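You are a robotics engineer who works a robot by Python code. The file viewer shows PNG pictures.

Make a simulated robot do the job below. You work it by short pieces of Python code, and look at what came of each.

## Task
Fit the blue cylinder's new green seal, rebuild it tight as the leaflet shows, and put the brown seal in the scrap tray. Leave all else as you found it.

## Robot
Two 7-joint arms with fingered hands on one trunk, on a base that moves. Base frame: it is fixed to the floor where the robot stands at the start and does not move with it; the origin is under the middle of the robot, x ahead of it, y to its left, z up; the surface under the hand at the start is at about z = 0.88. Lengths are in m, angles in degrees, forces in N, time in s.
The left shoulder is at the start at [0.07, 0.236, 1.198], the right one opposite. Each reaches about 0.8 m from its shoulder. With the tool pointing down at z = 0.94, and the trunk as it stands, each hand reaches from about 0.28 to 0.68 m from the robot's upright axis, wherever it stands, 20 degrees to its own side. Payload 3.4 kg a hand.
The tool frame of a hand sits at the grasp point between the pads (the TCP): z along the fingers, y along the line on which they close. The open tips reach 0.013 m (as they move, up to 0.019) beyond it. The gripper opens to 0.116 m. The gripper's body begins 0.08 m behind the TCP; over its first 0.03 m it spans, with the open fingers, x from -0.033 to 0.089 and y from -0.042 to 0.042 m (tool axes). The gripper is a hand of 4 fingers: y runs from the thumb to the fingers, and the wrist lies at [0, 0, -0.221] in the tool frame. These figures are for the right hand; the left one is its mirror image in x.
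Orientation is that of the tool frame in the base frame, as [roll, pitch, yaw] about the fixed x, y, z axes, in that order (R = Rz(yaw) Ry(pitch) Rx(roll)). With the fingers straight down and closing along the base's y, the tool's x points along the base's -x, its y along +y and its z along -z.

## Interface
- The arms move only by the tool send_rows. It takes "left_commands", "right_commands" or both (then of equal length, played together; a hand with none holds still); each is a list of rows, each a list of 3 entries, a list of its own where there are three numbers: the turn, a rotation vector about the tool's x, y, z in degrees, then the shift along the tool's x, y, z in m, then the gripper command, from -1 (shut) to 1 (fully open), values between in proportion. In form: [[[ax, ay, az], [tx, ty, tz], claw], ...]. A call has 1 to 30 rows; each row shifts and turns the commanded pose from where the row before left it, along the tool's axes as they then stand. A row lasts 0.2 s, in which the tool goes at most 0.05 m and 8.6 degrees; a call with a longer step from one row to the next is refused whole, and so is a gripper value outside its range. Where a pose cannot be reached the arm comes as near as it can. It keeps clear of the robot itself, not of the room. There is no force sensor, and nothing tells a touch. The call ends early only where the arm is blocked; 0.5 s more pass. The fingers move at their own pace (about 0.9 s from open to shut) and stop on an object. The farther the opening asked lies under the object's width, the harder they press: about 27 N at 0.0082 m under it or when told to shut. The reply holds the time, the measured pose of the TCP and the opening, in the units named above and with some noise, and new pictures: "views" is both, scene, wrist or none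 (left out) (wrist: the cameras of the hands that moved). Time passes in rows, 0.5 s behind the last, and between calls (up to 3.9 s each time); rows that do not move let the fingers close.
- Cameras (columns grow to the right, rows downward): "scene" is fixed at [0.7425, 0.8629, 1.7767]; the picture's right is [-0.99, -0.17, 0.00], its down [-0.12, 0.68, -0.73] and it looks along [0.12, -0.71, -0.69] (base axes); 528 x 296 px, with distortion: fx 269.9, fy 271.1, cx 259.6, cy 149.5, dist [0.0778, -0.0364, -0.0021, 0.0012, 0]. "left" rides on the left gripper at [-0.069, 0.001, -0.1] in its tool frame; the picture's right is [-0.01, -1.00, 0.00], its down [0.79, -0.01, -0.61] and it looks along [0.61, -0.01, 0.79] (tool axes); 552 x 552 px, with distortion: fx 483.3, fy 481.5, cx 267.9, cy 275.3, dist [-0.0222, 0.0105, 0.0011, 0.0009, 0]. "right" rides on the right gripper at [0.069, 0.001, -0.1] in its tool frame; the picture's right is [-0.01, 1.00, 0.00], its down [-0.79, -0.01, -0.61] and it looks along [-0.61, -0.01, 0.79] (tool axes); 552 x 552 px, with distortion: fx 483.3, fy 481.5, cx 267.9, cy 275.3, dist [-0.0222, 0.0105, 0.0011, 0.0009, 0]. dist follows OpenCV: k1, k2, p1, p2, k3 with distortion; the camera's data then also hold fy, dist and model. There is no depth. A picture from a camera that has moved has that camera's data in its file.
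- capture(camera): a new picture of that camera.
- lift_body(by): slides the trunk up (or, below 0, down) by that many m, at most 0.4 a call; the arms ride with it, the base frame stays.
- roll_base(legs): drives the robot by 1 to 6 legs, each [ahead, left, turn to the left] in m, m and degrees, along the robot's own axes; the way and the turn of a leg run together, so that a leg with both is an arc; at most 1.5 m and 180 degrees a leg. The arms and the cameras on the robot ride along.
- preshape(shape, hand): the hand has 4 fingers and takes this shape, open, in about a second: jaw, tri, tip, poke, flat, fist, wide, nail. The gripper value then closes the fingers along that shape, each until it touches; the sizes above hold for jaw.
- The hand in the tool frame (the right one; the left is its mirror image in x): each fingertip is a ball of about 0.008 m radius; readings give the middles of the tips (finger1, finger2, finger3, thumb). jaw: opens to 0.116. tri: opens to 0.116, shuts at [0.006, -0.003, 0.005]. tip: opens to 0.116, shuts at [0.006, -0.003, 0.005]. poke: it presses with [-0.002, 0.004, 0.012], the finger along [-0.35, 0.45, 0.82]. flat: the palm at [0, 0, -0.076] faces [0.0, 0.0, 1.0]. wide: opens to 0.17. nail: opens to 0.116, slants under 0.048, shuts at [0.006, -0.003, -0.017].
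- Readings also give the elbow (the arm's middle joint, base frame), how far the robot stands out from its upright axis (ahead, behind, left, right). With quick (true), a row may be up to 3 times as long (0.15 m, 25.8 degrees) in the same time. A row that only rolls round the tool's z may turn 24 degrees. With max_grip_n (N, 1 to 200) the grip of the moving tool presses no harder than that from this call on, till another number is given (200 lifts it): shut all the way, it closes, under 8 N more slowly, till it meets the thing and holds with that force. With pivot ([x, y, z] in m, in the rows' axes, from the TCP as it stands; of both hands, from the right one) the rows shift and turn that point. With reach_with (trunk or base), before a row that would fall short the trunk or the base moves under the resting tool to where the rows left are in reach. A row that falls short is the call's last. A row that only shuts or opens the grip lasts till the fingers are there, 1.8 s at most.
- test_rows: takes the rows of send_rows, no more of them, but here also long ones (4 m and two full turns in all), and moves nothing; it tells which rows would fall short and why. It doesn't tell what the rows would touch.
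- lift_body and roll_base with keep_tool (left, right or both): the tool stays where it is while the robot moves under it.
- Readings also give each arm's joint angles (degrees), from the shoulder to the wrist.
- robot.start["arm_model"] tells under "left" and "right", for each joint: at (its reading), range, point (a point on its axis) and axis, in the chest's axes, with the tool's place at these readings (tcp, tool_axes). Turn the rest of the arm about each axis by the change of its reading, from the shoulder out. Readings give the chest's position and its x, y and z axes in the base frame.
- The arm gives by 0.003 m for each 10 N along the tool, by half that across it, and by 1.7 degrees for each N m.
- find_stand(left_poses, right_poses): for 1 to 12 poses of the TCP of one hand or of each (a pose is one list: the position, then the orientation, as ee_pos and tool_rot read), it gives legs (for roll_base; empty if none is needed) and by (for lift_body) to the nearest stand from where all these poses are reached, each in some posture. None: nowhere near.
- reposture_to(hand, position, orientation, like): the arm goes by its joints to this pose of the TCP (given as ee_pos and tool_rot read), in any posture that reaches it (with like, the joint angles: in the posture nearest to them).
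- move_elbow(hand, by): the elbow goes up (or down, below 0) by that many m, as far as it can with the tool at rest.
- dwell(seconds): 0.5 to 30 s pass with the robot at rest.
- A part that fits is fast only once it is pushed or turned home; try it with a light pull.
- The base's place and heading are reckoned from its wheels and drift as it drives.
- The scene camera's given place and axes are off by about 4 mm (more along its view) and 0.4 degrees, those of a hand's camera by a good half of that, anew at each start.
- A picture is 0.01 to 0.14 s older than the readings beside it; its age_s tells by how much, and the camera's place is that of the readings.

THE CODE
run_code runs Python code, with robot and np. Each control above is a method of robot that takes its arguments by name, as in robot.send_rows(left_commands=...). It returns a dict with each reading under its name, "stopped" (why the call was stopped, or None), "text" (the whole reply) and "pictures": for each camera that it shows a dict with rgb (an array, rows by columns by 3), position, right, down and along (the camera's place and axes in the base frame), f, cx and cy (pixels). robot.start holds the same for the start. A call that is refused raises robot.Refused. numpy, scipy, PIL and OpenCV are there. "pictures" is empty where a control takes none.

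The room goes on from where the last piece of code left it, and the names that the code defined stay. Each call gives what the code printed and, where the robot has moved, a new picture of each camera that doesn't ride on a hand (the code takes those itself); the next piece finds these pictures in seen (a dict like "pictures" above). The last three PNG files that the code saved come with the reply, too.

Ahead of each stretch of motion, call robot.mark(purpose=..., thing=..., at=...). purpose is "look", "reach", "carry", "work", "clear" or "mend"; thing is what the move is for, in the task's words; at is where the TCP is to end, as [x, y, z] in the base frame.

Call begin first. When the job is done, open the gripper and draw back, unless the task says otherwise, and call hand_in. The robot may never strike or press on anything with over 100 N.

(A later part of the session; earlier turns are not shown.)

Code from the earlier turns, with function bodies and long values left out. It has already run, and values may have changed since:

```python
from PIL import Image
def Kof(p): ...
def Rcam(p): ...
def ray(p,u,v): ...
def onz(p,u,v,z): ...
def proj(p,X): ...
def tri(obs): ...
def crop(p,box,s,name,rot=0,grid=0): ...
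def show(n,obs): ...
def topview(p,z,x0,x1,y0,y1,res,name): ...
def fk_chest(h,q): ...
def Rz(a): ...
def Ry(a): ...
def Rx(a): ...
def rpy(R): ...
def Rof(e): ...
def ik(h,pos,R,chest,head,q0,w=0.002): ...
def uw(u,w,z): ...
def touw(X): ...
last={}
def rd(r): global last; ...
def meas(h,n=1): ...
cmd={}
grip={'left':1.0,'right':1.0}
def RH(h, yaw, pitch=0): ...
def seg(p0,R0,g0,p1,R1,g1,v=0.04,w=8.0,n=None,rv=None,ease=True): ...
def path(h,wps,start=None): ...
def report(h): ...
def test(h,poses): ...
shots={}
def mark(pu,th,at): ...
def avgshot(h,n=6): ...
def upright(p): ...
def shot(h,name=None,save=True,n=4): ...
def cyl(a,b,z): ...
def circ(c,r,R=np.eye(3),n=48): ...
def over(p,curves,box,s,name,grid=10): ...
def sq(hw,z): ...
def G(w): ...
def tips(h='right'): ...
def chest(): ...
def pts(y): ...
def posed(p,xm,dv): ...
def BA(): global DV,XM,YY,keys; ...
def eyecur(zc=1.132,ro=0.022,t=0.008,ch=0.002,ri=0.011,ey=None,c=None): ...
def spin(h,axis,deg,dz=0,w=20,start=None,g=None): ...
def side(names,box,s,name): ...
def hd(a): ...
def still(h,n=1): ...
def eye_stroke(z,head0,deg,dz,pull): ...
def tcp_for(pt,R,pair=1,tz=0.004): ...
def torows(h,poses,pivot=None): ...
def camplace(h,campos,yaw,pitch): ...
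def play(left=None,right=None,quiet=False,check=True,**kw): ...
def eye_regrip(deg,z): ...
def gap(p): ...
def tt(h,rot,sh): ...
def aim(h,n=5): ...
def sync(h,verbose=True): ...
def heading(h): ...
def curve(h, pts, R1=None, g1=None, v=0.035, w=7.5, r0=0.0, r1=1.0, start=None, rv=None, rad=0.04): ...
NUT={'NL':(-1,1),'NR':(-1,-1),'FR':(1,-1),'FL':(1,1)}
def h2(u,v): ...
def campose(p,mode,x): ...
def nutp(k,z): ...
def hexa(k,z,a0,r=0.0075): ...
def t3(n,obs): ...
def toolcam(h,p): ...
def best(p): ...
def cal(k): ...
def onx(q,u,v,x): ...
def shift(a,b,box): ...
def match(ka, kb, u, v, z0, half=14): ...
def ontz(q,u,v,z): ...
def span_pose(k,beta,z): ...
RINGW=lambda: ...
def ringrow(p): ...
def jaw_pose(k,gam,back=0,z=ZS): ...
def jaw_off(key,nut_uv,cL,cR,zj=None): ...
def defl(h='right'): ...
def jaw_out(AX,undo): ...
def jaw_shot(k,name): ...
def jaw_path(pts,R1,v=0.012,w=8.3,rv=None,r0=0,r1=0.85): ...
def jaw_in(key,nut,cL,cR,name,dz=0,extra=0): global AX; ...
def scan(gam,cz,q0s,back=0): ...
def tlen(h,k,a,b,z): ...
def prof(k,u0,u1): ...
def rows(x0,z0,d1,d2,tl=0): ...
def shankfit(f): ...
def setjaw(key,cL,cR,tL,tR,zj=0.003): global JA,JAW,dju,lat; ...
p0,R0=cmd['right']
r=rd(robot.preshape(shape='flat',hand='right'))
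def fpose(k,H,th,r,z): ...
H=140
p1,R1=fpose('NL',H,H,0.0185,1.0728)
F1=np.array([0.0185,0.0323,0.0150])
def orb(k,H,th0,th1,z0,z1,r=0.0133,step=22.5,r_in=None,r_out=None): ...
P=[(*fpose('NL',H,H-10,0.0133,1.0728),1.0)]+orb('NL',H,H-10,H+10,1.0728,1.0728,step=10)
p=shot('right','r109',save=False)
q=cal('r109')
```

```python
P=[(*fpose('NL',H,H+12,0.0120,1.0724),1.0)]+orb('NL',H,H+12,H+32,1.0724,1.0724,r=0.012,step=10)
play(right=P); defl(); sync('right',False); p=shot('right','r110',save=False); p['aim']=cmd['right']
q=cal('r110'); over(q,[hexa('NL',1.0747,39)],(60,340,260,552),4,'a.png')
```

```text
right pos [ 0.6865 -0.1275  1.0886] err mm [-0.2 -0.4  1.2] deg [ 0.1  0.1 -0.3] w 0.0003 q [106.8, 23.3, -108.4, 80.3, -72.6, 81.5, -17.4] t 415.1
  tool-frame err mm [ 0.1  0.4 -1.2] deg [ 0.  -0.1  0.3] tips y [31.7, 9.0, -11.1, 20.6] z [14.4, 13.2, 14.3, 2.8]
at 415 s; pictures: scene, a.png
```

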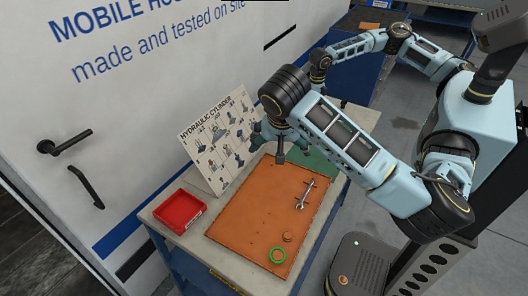

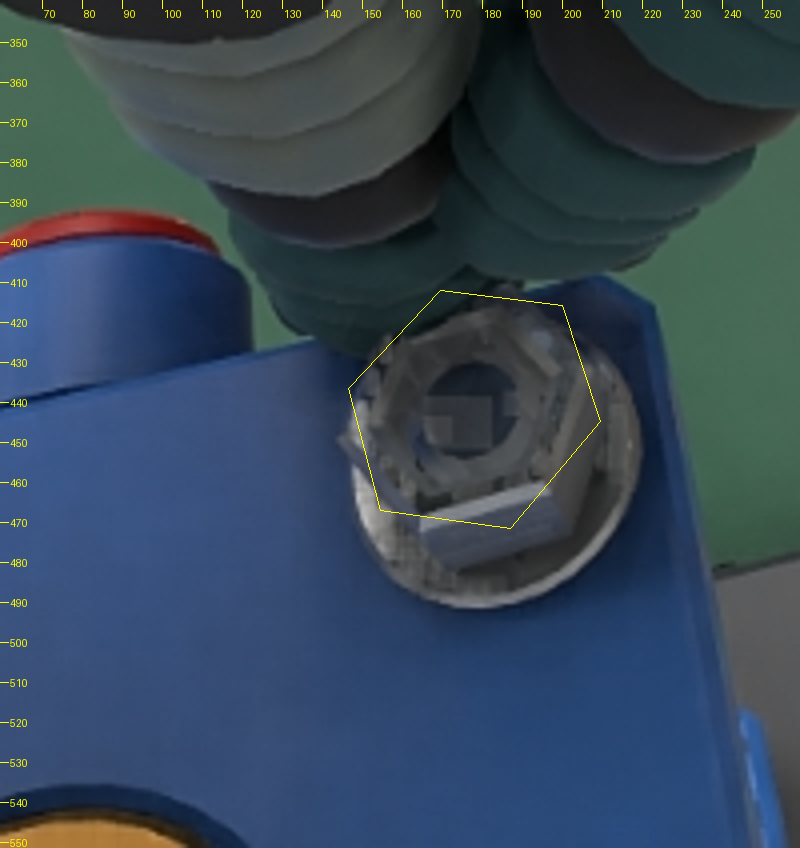

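```python
P=orb('NL',H,H+32,H+360,1.0724,1.0744,r=0.012,step=22.5)
play(right=P); defl(); sync('right',False); p=shot('right','r111',save=False); p['aim']=cmd['right']
q=cal('r111'); over(q,[hexa('NL',1.0747,39),circ(nutp('NL',1.0747+0.0025),0.0075),circ(nutp('NL',1.073),0.003)],(60,340,260,552),5,'a.png')
```

```text
right pos [ 0.69   -0.1213  1.0893] err mm [ 0.6 -0.2 -0.1] deg [ 0.1 -0.1 -0.1] w 0.0003 q [106.4, 22.3, -107.6, 79.6, -72.8, 81.9, -17.1] t 418.7
  tool-frame err mm [ 0.6 -0.2  0.1] deg [0.1 0.  0.1] tips y [30.5, 9.0, -11.1, 20.6] z [15.0, 13.2, 14.3, 2.8]
at 419 s; pictures: scene, a.png
```

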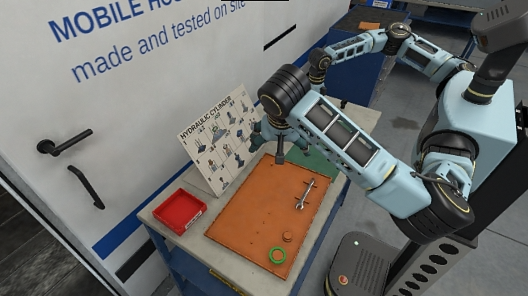

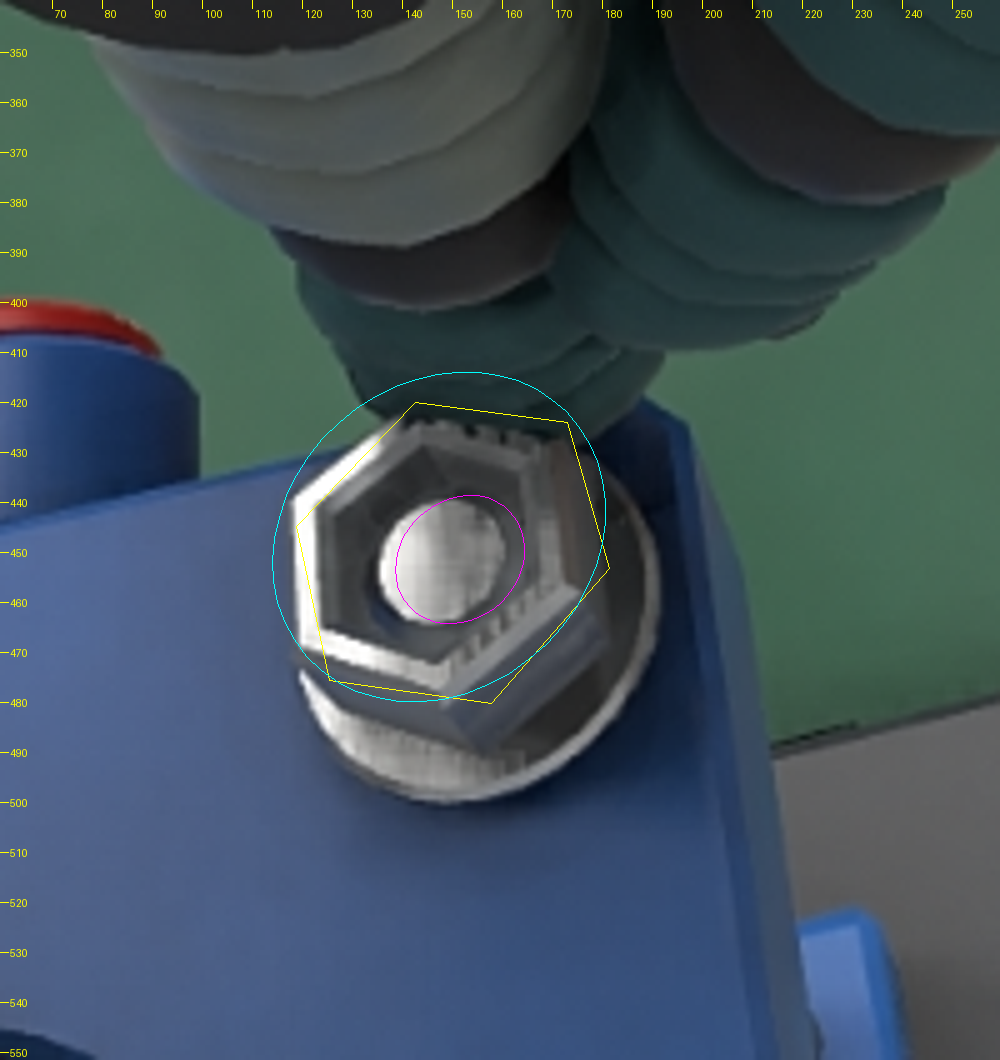

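```python
crop(shots['r109'],(115,410,210,505),9,'a.png',grid=5); a=Image.open('a.png').copy(); crop(shots['r111'],(104,409,199,504),9,'a.png',grid=5); b=Image.open('a.png')
W=Image.new('RGB',(a.width*2,a.height)); W.paste(a,(0,0)); W.paste(b,(a.width,0)); W.save('a.png')
p=shot('left','l49',save=False); p['aim']=cmd['left']; c=proj(cal('l49'),nutp('NL',1.07))[0]; print(c); u,v=c.astype(int); crop(p,(u-50,v-50,u+50,v+40),9,'b.png',grid=10)
```

```text
[373.70236123 266.52507897]
at 419 s; pictures: a.png, b.png
```

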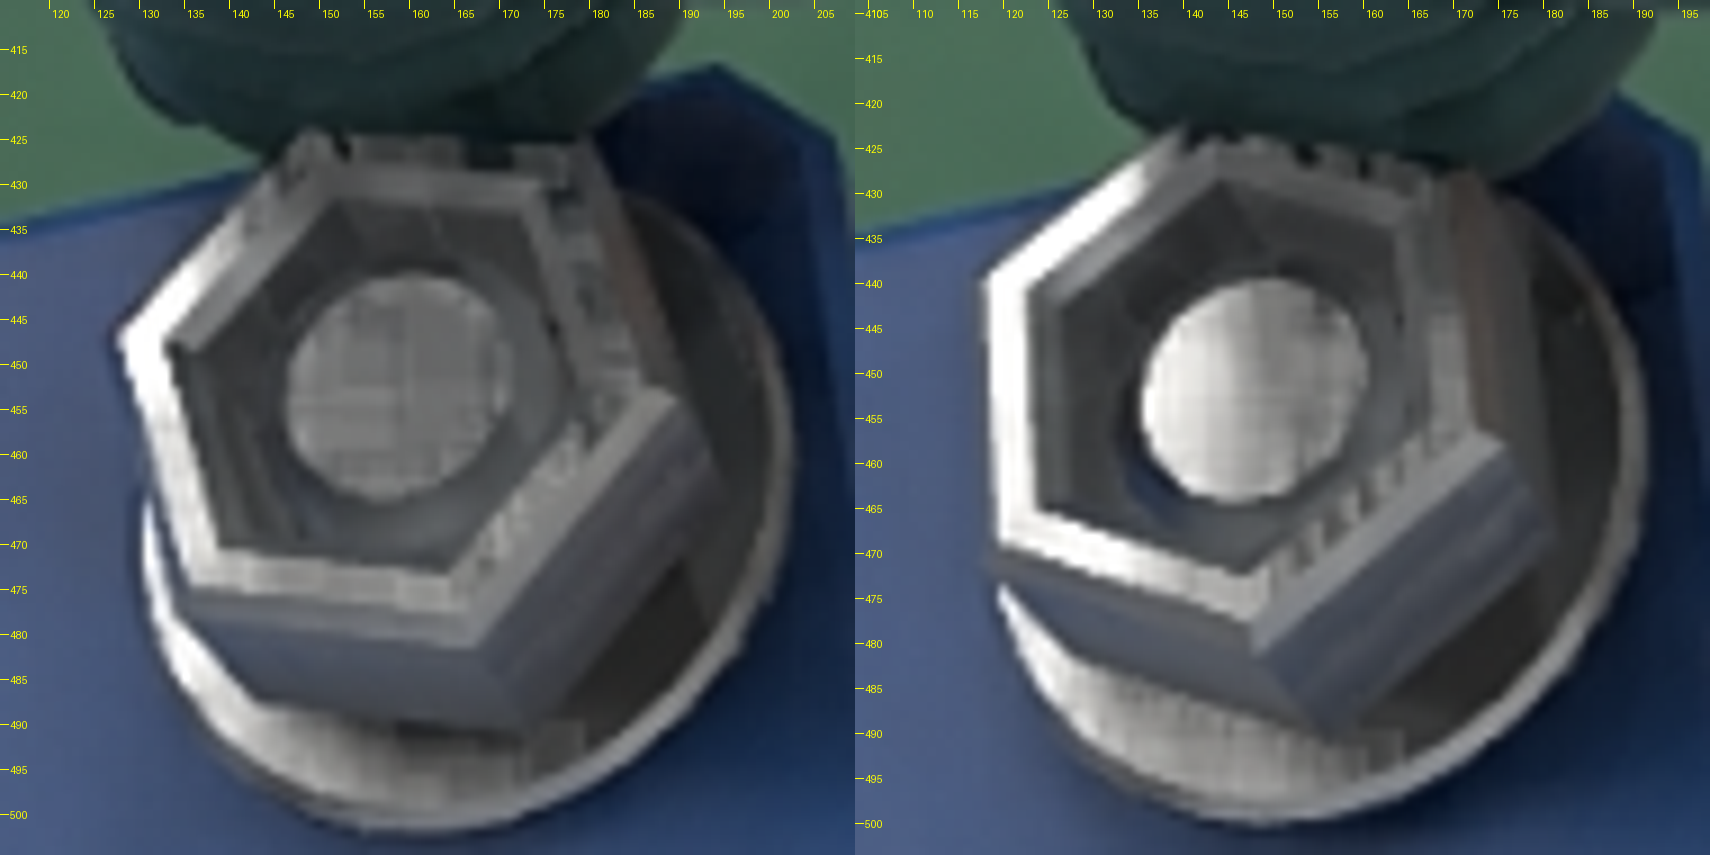

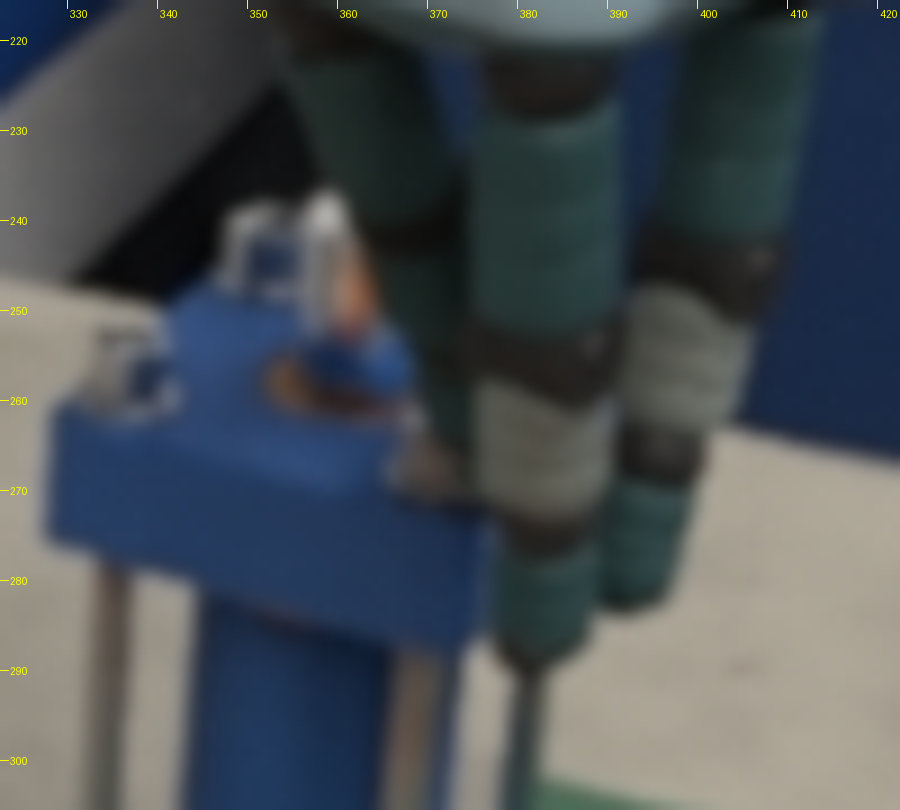

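```python
def eorb(k,H,th0,th1,z0,z1,rx=0.0118,ry=0.0095,step=22.5,off=np.zeros(3)):
    n=max(1,int(np.ceil(abs(th1-th0)/step))); R=RH('right',H); P=[]
    for i in range(1,n+1):
        f=i/n; t=np.radians(th0+(th1-th0)*f)
        P.append((nutp(k,z0+(z1-z0)*f)+off+rx*np.cos(t)*hd(H)+ry*np.sin(t)*hd(H+90)-R@F1,R,grip['right']))
    return P
P=eorb('NL',H,0,22.5,1.0725,1.072)+eorb('NL',H,22.5,360,1.072,1.073)
play(right=P); defl(); sync('right',False); p=shot('right','r112',save=False); p['aim']=cmd['right']
side(['r111','r112'],(104,409,199,504),9,'a.png')
```

```text
right pos [ 0.6947 -0.1301  1.0911] err mm [ 5.1 -8.9  3.1] deg [-0.9 -0.5  0.8] w 0.0003 q [106.7, 22.6, -107.3, 79.9, -74.2, 82.3, -17.7] t 422.4
  tool-frame err mm [ 9.6  3.5 -3.1] deg [-0.4  1.  -0.8] tips y [30.0, 9.0, -11.1, 20.0] z [15.6, 13.2, 14.3, 2.3]
at 422 s; pictures: scene, a.png
```

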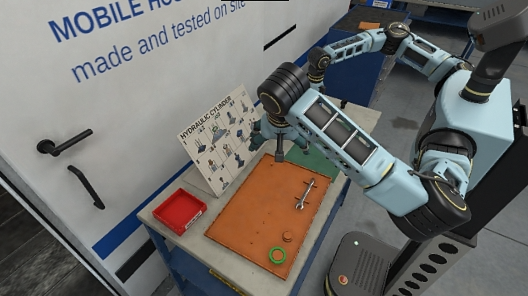

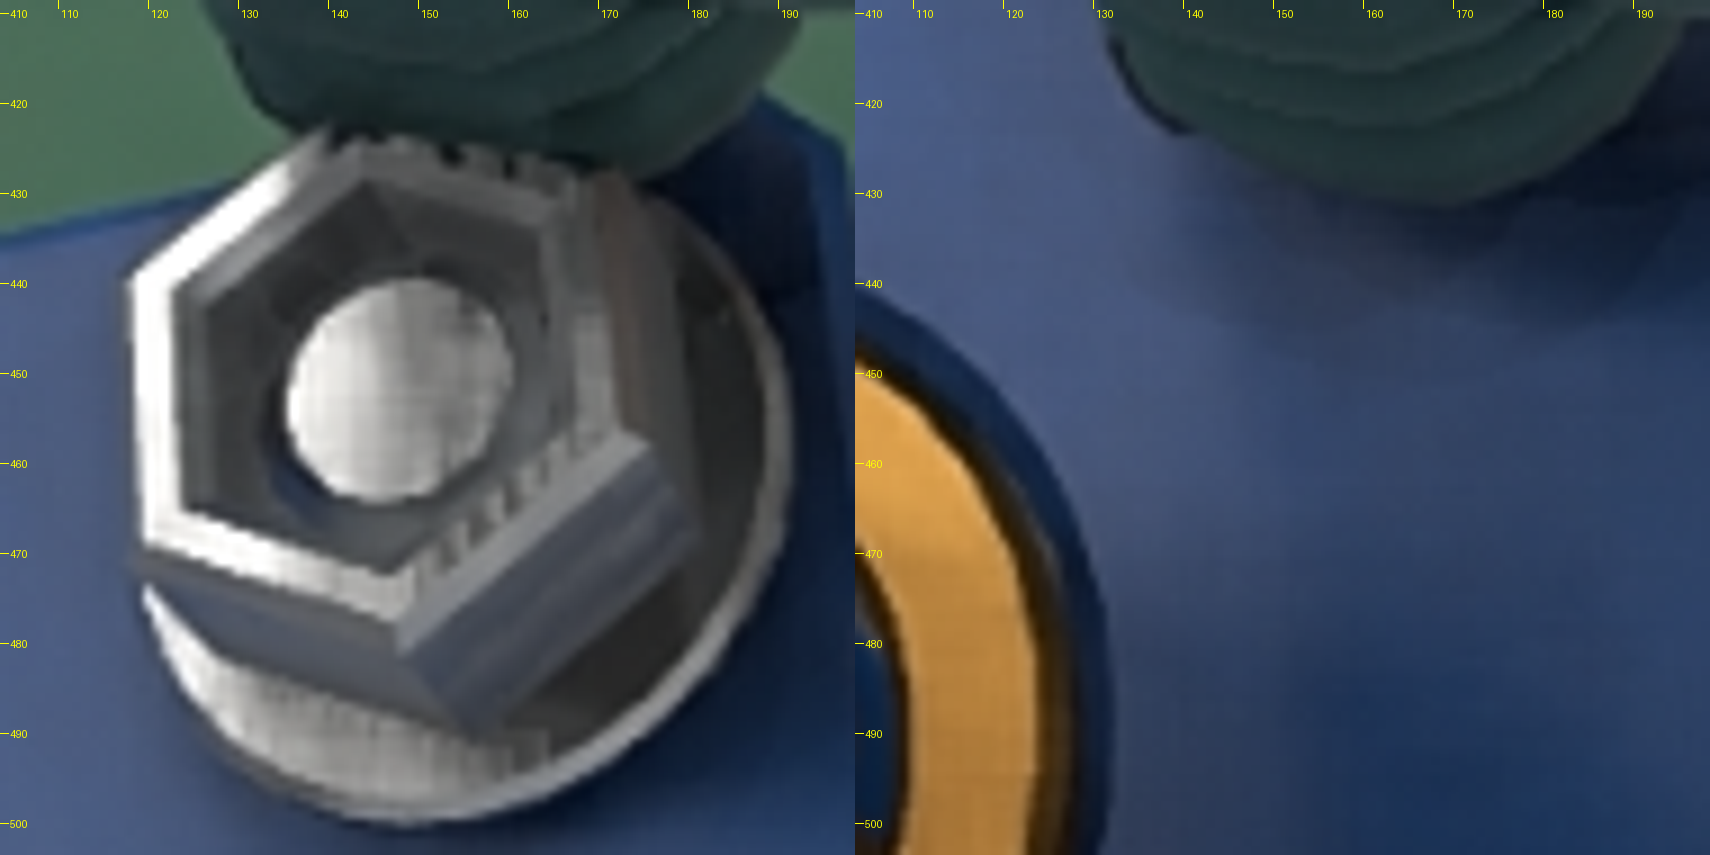

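```python
p=shots['r112']; q=cal('r112'); over(q,[hexa('NL',1.0747,39),sq(0.04,1.062),circ(cyl(0,0,1.062),0.016)],(0,0,552,552),2,'a.png')
p=shot('left','l50',save=False); p['aim']=cmd['left']; side(['l49','l50'],(280,210,430,420),5,'b.png')
```

```text
at 422 s; pictures: a.png, b.png
```

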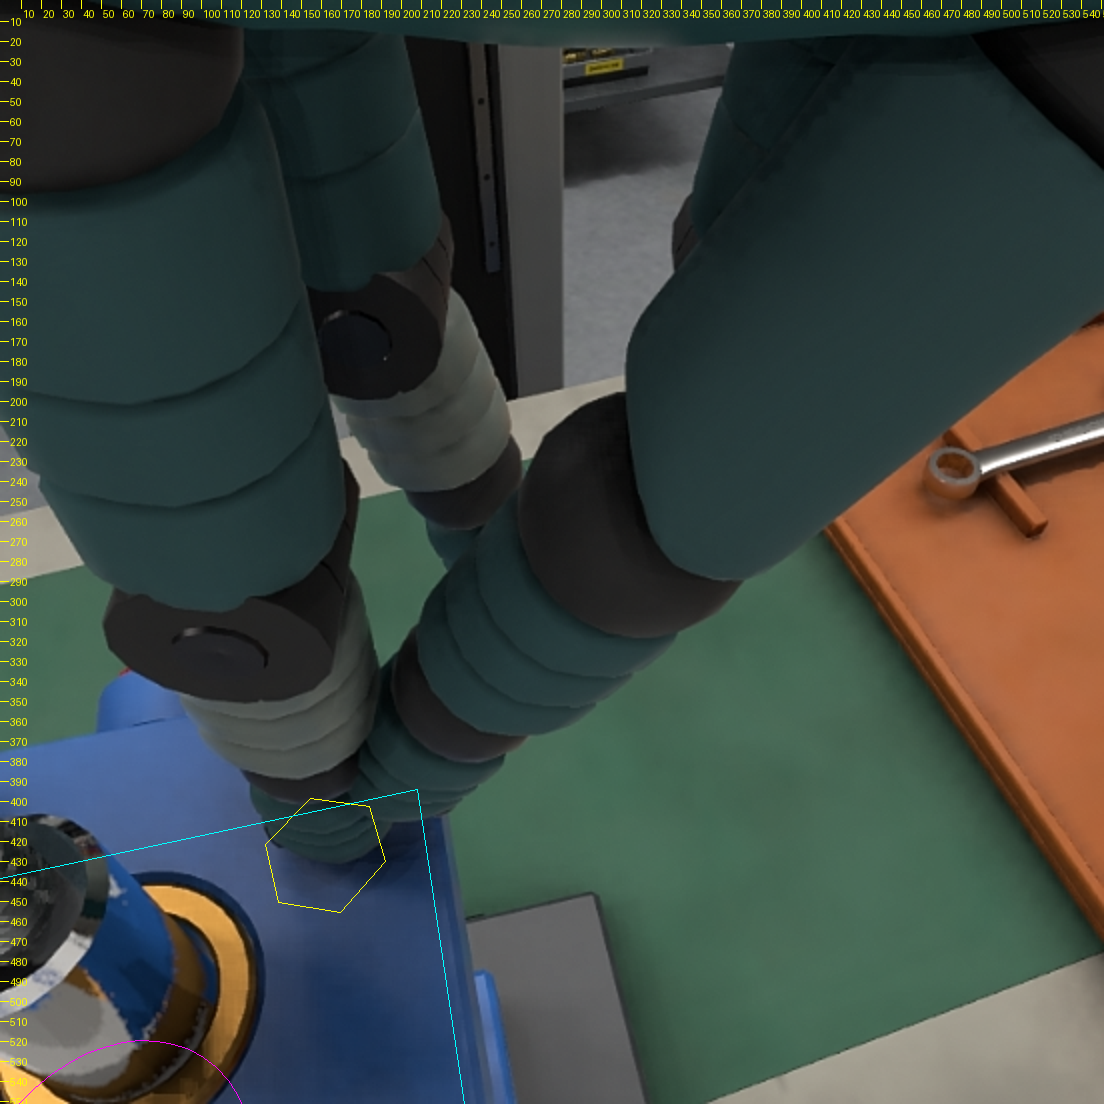

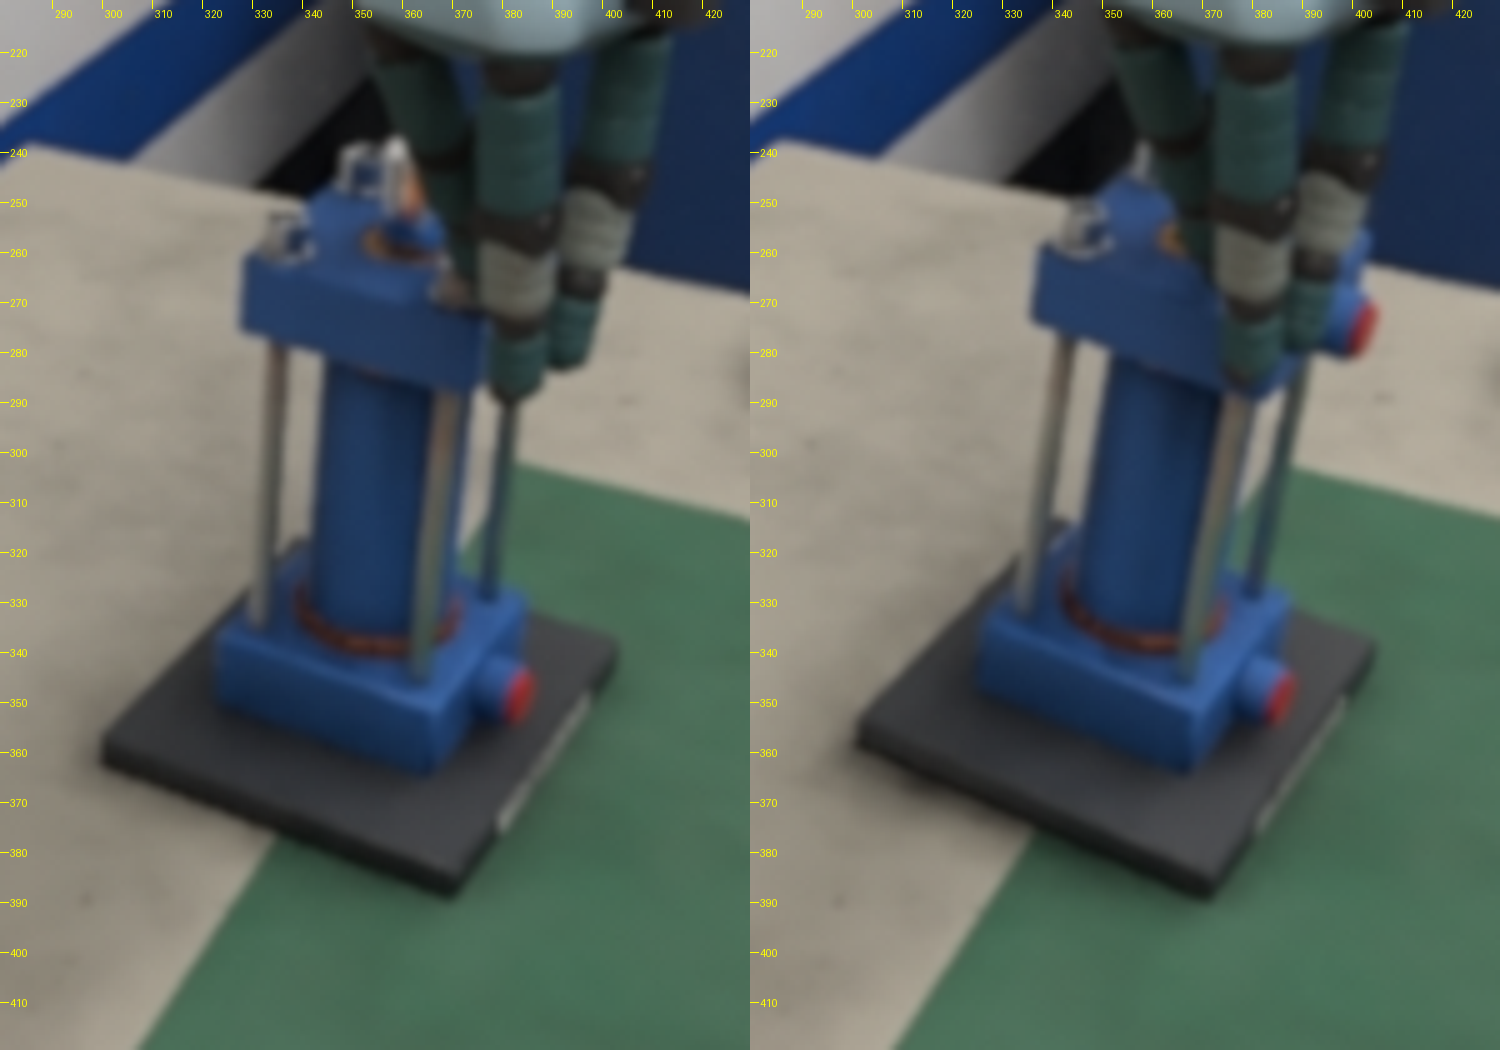

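```python
p0,R0=cmd['right']; p1=p0-hd(H)*0.0305
mark('mend','cylinder, let it down gently',p1)
play(right=path('right',[dict(p=p1,n=12)])); defl(); sync('right',False); p=shot('right','r113',save=False); p['aim']=cmd['right']
q=cal('r113'); over(q,[hexa('NL',1.0747,39),sq(0.04,1.062),circ(cyl(0,0,1.062),0.016)],(0,200,352,552),3,'a.png')
p=shot('left','l51',save=False); p['aim']=cmd['left']; side(['l49','l51'],(280,210,430,420),5,'b.png')
```

```text
right pos [ 0.7136 -0.1411  1.0879] err mm [ 0.6 -0.4 -0.7] deg [0.1 0.  0. ] w 0.0003 q [104.3, 19.6, -106.9, 70.2, -73.2, 83.5, -23.2] t 425.3
  tool-frame err mm [ 0.7 -0.1  0.7] deg [ 0.1 -0.1 -0. ] tips y [31.3, 9.0, -11.5, 21.7] z [14.8, 13.2, 13.8, 1.2]
at 425 s; pictures: scene, a.png, b.png
```

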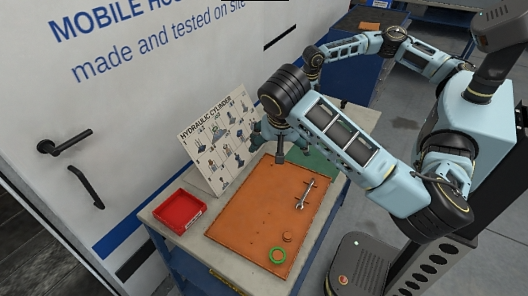

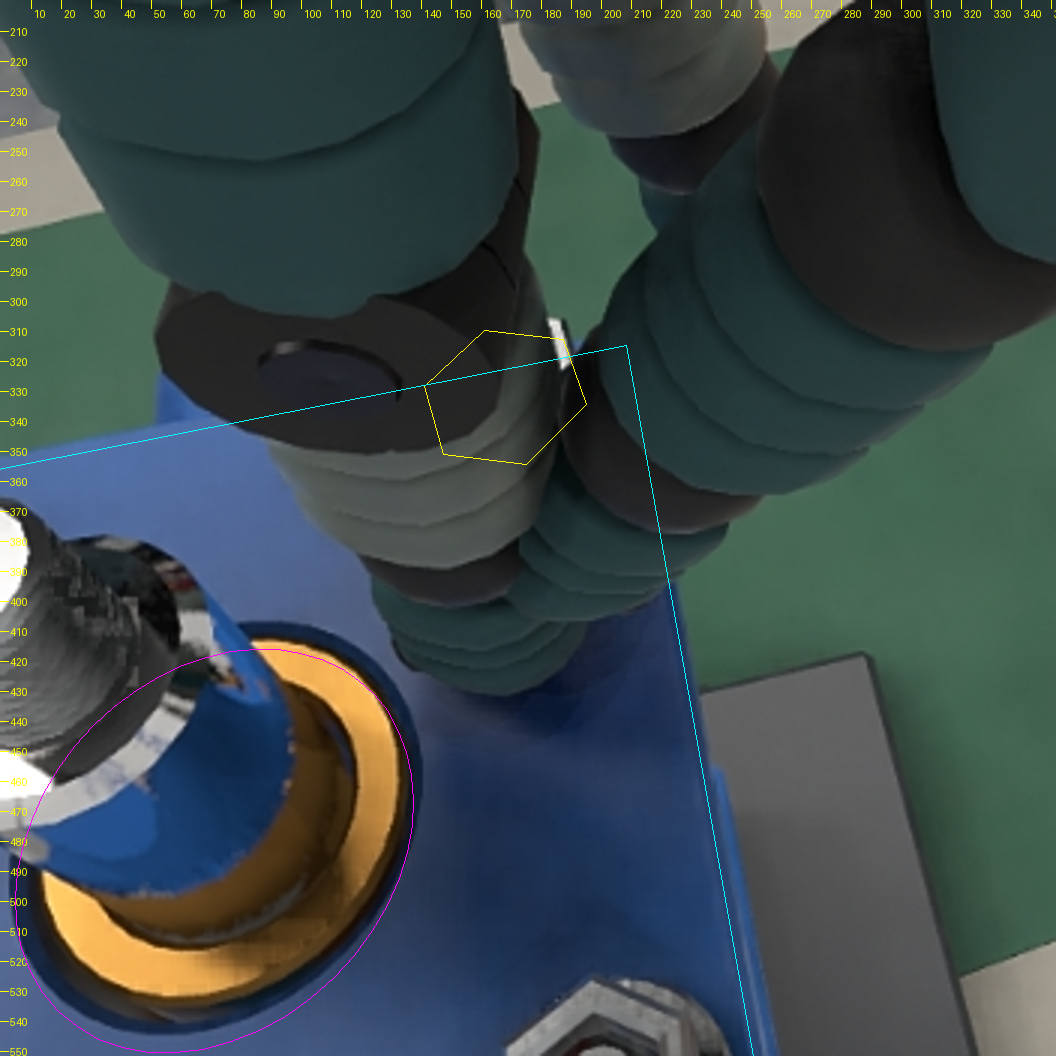

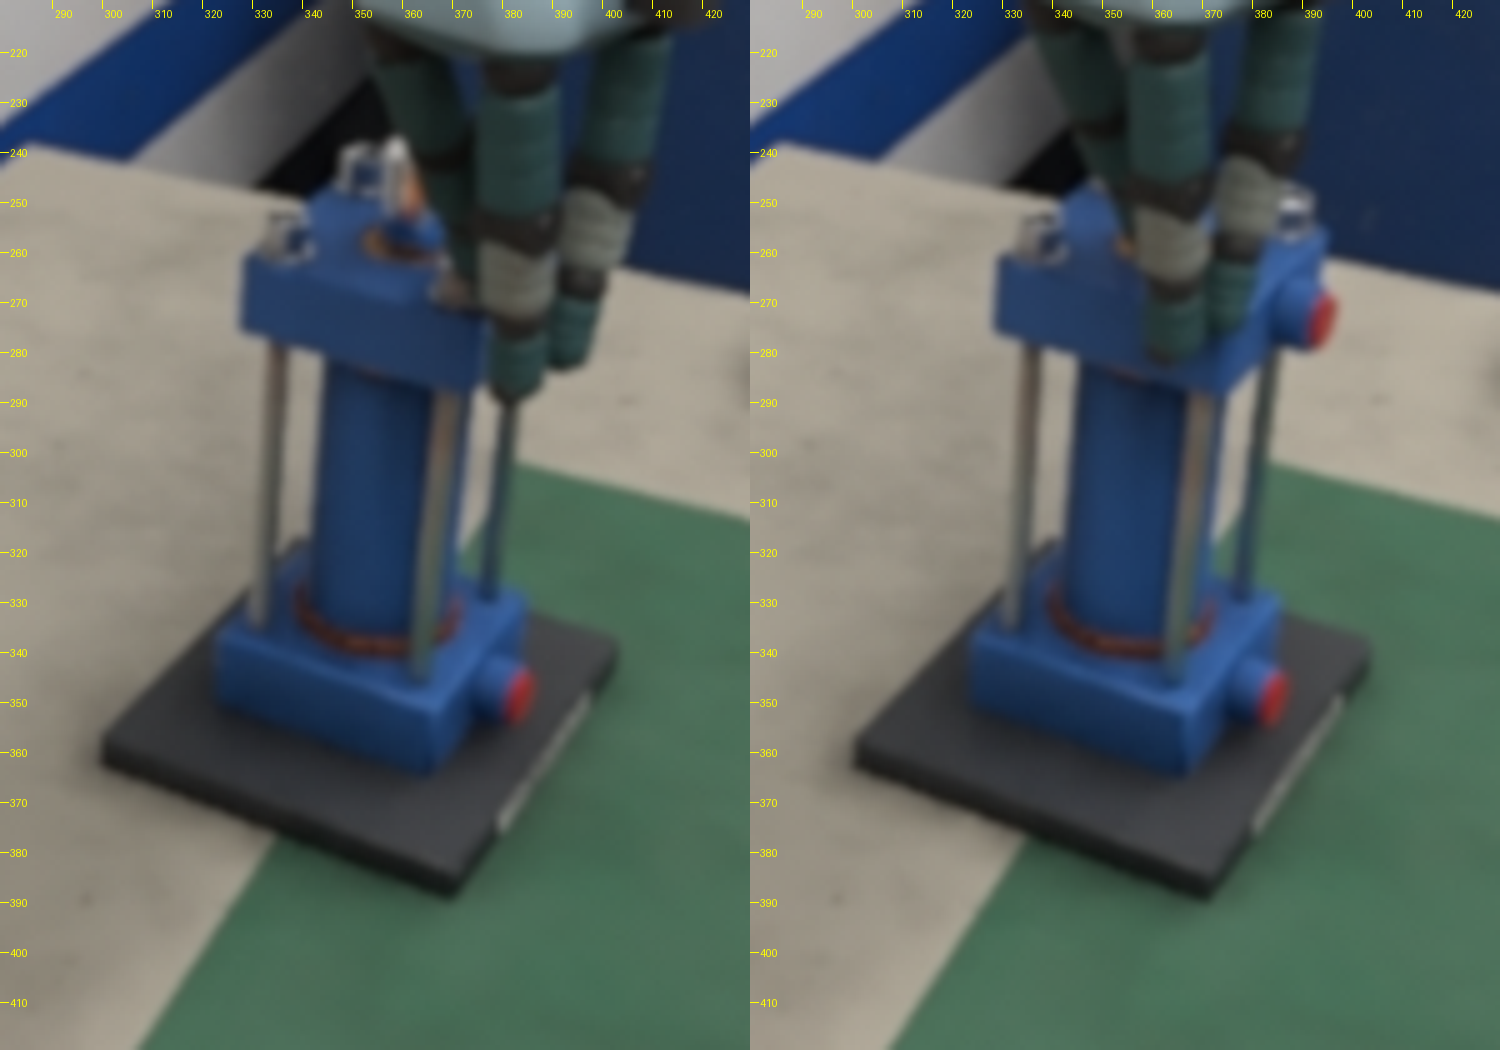

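```python
p0,R0=cmd['right']; R1=RH('right',85); pa=tcp_for(nutp('NL',0),R1,1,0)+[0,0,1.135]
mark('reach','near-left nut',pa-[0,0,0.0575])
play(right=curve('right',[p0+[0,0,0.03],pa],R1,v=0.02,r0=0.25,rad=0.015),quiet=True)
rd(robot.preshape(shape='tri',hand='right')); grip['right']=1.0; sync('right',False)
play(right=path('right',[dict(g=G(0.024),n=1),dict(p=pa-[0,0,0.04],n=3)])); sync('right'); p=shot('right','r114',save=False); p['aim']=cmd['right']
q=cal('r114'); over(q,[hexa('NL',1.0747,0),circ(nutp('NL',1.073),0.003),sq(0.04,1.062),circ(cyl(0,0,1.062),0.016)],(150,300,420,552),4,'a.png')
```

```text
right pos [ 0.6933 -0.146   1.0938] err mm [-0.4  0.5 -1.2] deg [-0.1  0.1  0.1] w 0.0236 q [109.6, 23.2, -111.9, 77.5, -69.4, 81.0, 33.2] t 432.1
sync right drift [ 0.1  0.7 -0.2] [0.   0.   0.01] meas-aim [-0.5 -0.2 -1. ]
at 432 s; pictures: scene, a.png
```

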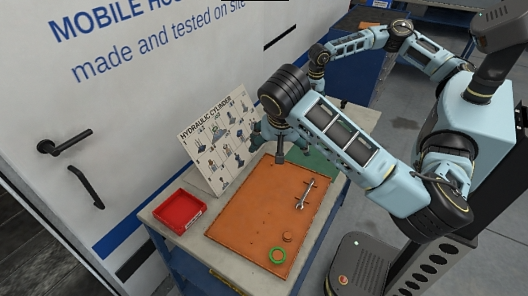

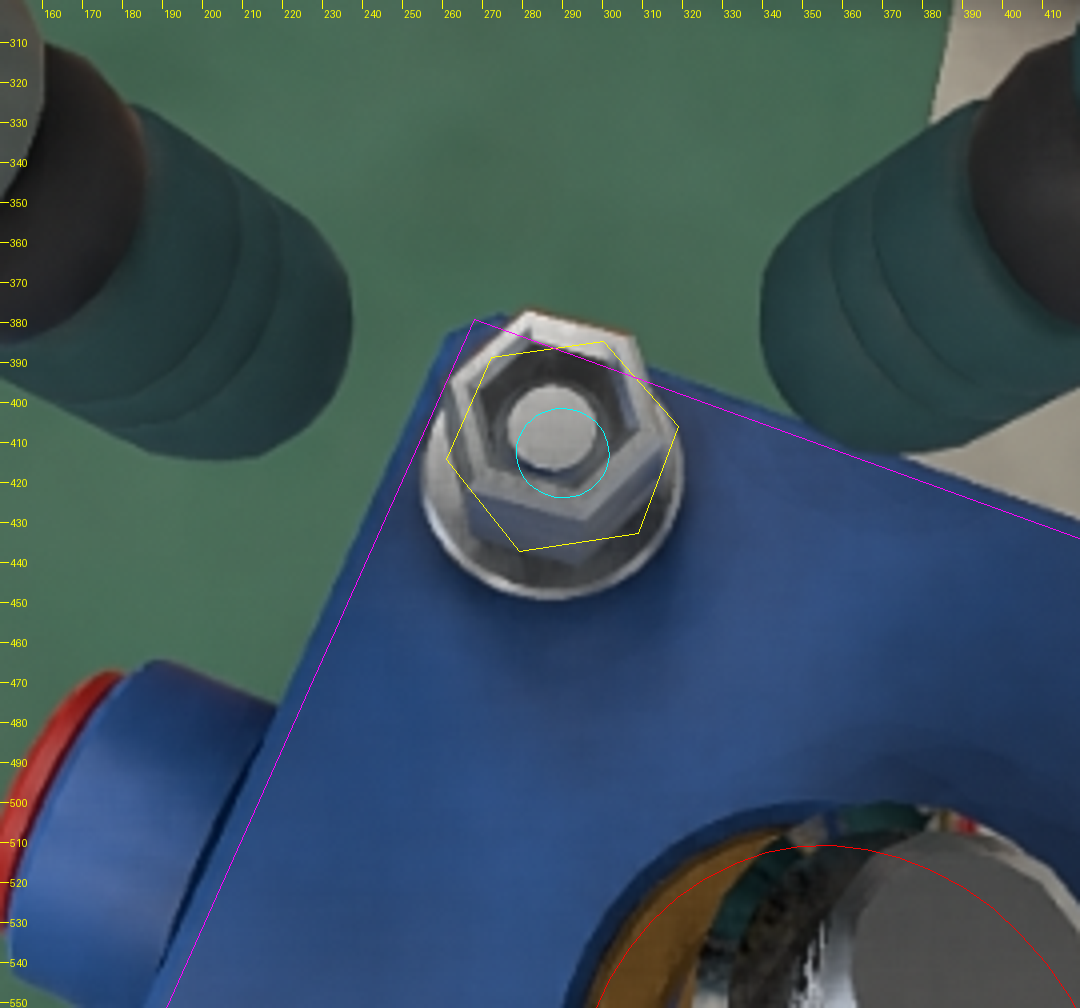

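```python
NP={k:nutp(k,0) for k in NUT}
d=onz(q,287.5,406.3,1.073)-nutp('NL',1.073); print(d); NP['NL']=NP['NL']+d*0.7
def npose(k,H,z,pair=1): R=RH('right',H); return tcp_for(NP[k],R,pair,0)+[0,0,z],R
def arc(k,H0,H1,z0,z1,g,pair=1,w=8.4,ease=False):
    n=int(np.ceil(abs(H1-H0)/w)); wt=np.ones(n)
    if ease: wt=np.r_[0.5,np.ones(n-1),0.5]
    return [(*npose(k,H0+(H1-H0)*f,z0+(z1-z0)*f,pair),g) for f in np.cumsum(wt)/wt.sum()]
GO,GC=G(0.021),G(0.008)
mark('work','near-left nut',npose('NL',98,1.0778)[0])
P=path('right',[dict(p=npose('NL',98,1.0778)[0],R=RH('right',98),g=GO,n=3),dict(g=GC,n=1)])+[(*npose('NL',98,1.0778),GC)]+arc('NL',98,168,1.0778,1.078,GC)
play(right=P,max_grip_n=8); defl(); sync('right',False); p=shot('right','r115',save=False); p['aim']=cmd['right']
q=cal('r115'); over(q,[circ(NP['NL']+[0,0,1.073],0.003),sq(0.04,1.062),circ(cyl(0,0,1.062),0.016)],(150,200,420,500),4,'a.png')
```

```text
[-0.0005128   0.00177742  0.        ]
right pos [ 0.6729 -0.1606  1.0782] err mm [-0.2 -0.3  0.2] deg [-0.2  0.  -0. ] w 0.011 q [106.3, 29.6, -108.6, 84.4, -75.0, 81.3, -47.6] t 436.3
  tool-frame err mm [-0.1  0.4 -0.2] deg [-0.2 -0.   0. ] tips y [11.6, 6.0, -5.6, -11.7] z [4.4, 2.0, 2.4, 3.8]
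at 436 s; pictures: scene, a.png
```

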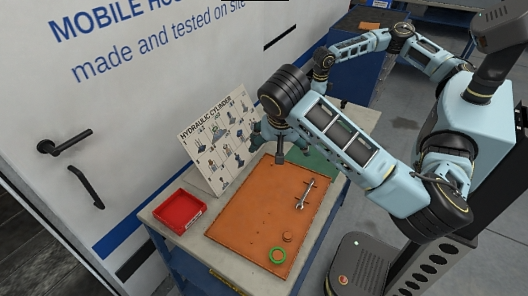

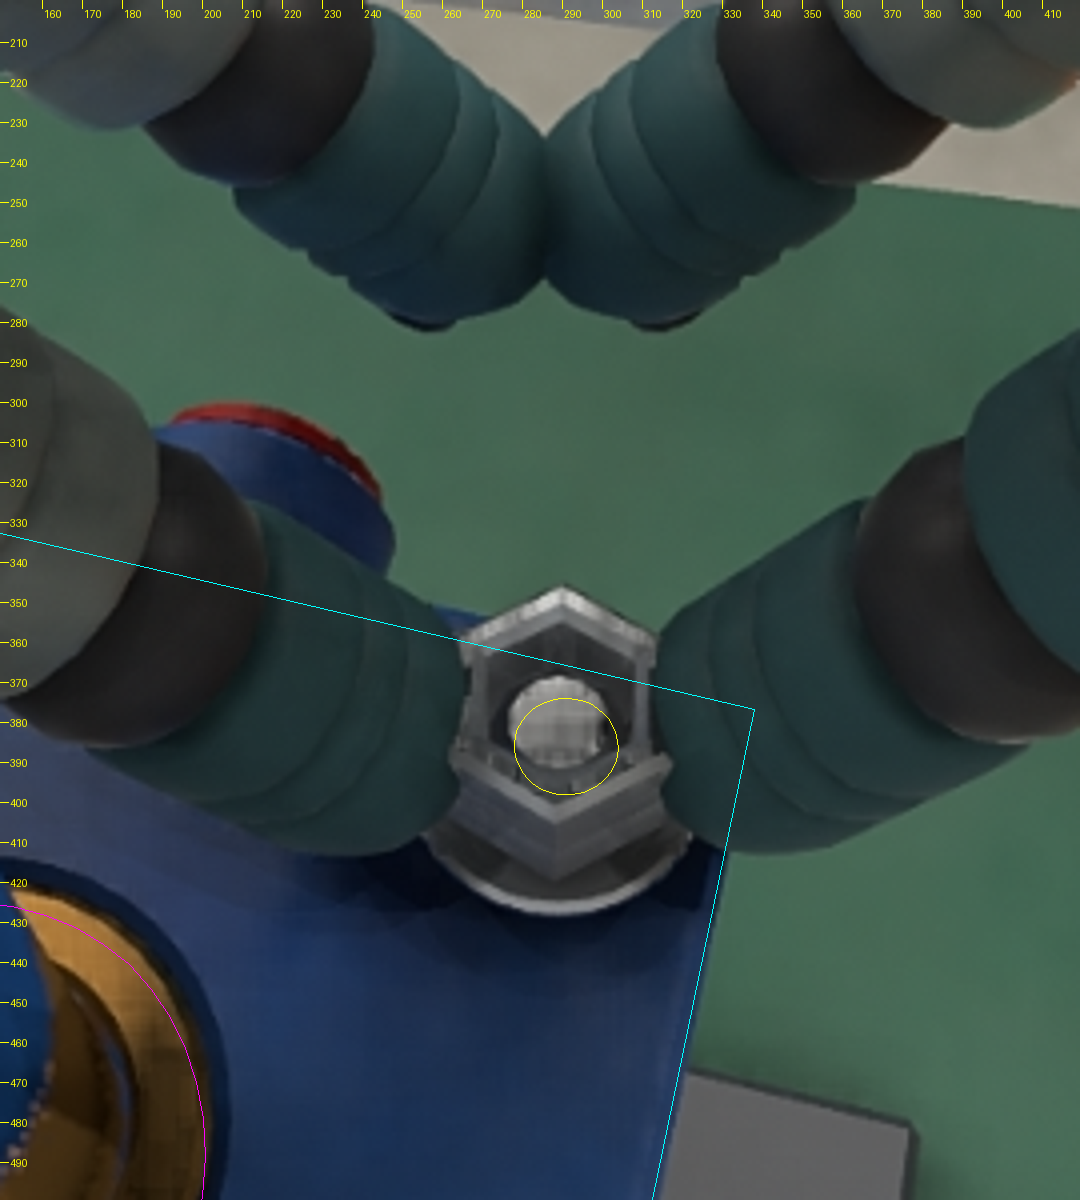

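```python
GO=G(0.022)
def strokes(k,Ha,Hb,n,z0,dz,pair=1,wt=14,wr=19,zmin=1.0778):
    # start closed at Hb; each stroke: open, swing back to Ha, close, turn to Hb
    P=[]; z=z0
    for i in range(n):
        za,zb=max(z,zmin),max(z+dz,zmin)
        P+=[(*npose(k,Hb,za,pair),GO)]+arc(k,Hb,Ha,za,za,GO,pair,w=wr,ease=True)+[(*npose(k,Ha,za,pair),GC)]*2+arc(k,Ha,Hb,za,zb,GC,pair,w=wt,ease=True); z+=dz
    return P
P=strokes('NL',48,168,1,1.0776,0.00042); print(len(P))
def playq(P,**kw):
    a=dict(right_commands=torows('right',P)); t=robot.test_rows(**a)['text']
    if 'fall short' in t: print(t); raise RuntimeError('short')
    return play(right=P,check=False,quiet=True,quick=True,**kw)
playq(P[:10]); defl(); p=shot('right','r116',save=False,n=2)
playq(P[10:]); defl(); p=shot('right','r117',save=False,n=2); side(['r115','r116','r117'],(200,320,380,450),3,'a.png'); print(last['time_s'])
```

```text
21
  tool-frame err mm [0.2 0.4 0.3] deg [-0.3  0.1 -0.2] tips y [11.8, 6.0, -4.8, -13.0] z [2.9, 2.0, 2.0, 4.6]
  tool-frame err mm [-0.3  0.9  0.5] deg [-0.1 -0.   0.2] tips y [11.8, 6.0, -4.8, -11.7] z [2.9, 2.0, 2.0, 3.8]
442.7
at 443 s; pictures: scene, a.png
```

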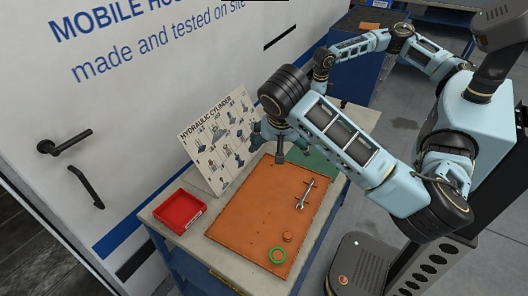

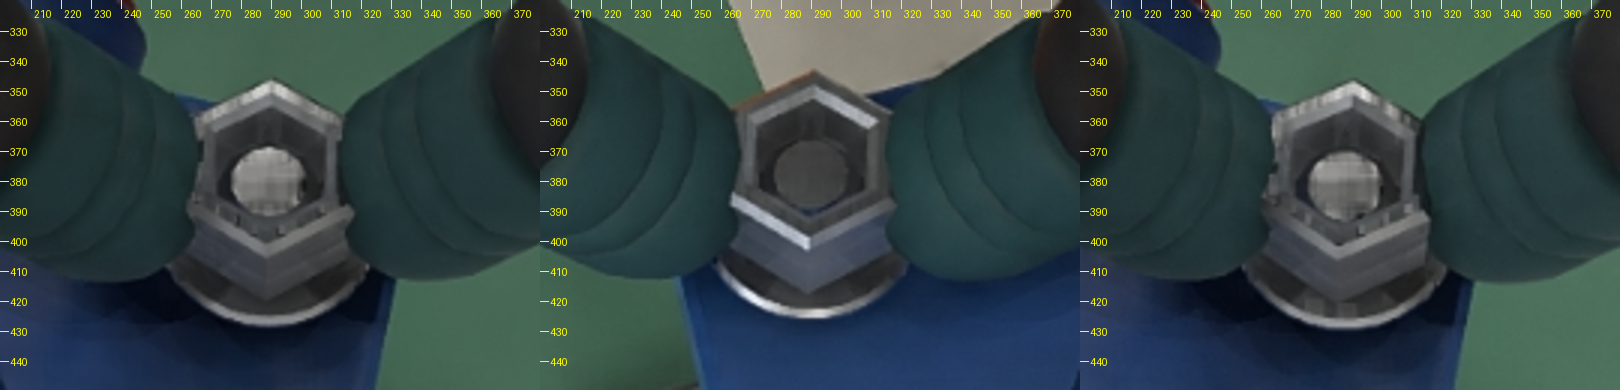

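```python
def playq(P,**kw):
    return play(right=P,check=False,quiet=True,quick=True,**kw)
def run(k,Ha,Hb,n,z0,dz,pair=1,**kw):
    z=z0
    for i in range(n):
        playq(strokes(k,Ha,Hb,1,z,dz,pair,**kw)); z+=dz
        T=np.array(last['right_fingertips'])*1000; a=(0,3) if pair==1 else (1,2); e=cmd['right'][1].T@(meas('right')[0]-cmd['right'][0])*1000
        print(i,'tips',T[a,1].round(1),T[a,2].round(1),'err',e.round(1),last['time_s'])
        if T[a[0],1]-T[a[1],1]<19 or np.abs(e).max()>3.5: print('odd'); break
    return z
zz=run('NL',48,168,3,1.0778,0.00042); p=shot('right','r118',save=False); side(['r115','r117','r118'],(240,330,340,440),5,'a.png')
```

```text
0 tips [ 11.4 -11. ] [3.5 3.5] err [-0.6  0.7  0.8] 448.6
1 tips [ 11.9 -11. ] [4.2 3.5] err [-1.   0.4  0.7] 454.6
2 tips [ 11.9 -11. ] [4.2 3.5] err [-3.3  0.7  1.6] 460.5
at 460 s; pictures: scene, a.png
```

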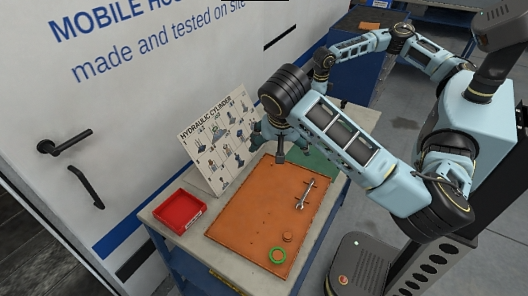

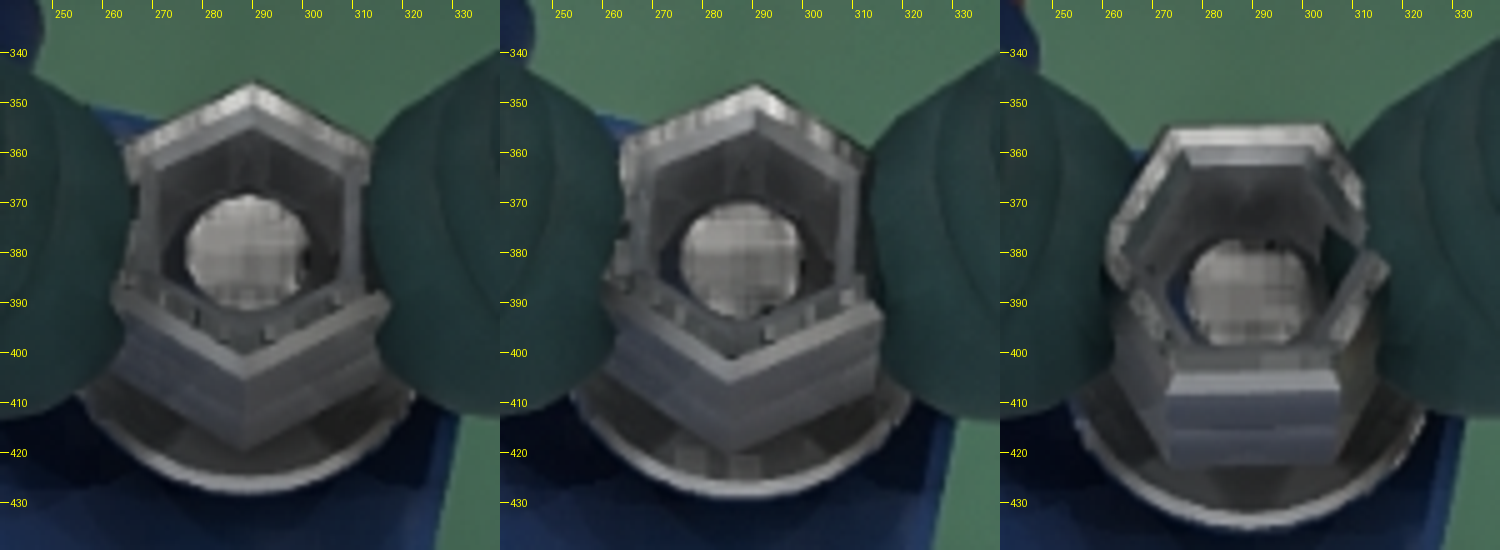

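```python
sync('right'); p0,R0=cmd['right']; print(p0-npose('NL',168,zz)[0], heading('right'))
shots['r118']['aim']=cmd['right']; q=cal('r118'); print(onz(q,289.3,388.5,1.073)-NP['NL'], [ (proj(toolcam('right',shots['r118']),[0.019,0,z])) for z in (0.002,0.005)])
p1=npose('NL',168,zz)[0]
play(right=[(p1+[0,0,0.001],R0,GC),(p1+[0,0,0.002],R0,GC)]); defl(); p=shot('right','r119',save=False); side(['r118','r119'],(240,330,340,440),6,'a.png')
```

```text
sync right drift [-1.2  1.4 -1.8] [ 0.    0.   -0.01] meas-aim [-2.1 -1.4  0.2]
[-0.00123329  0.00138611 -0.00176   ] 167.99428498679436
[-6.13734118e-04  6.82844770e-04  1.07300000e+00] [array([[289.62392829, 379.04822248]]), array([[289.47952028, 384.54683921]])]
right pos [ 0.6724 -0.162   1.0805] err mm [-0.7 -1.7 -0.6] deg [-0.2  0.4  0.2] w 0.0085 q [105.4, 29.4, -107.4, 83.8, -75.7, 82.4, -47.8] t 461.5
  tool-frame err mm [-0.3  1.8  0.6] deg [-0.3 -0.3 -0.2] tips y [11.9, 7.2, -7.4, -11.8] z [4.2, 3.3, 3.2, 3.4]
at 462 s; pictures: scene, a.png
```

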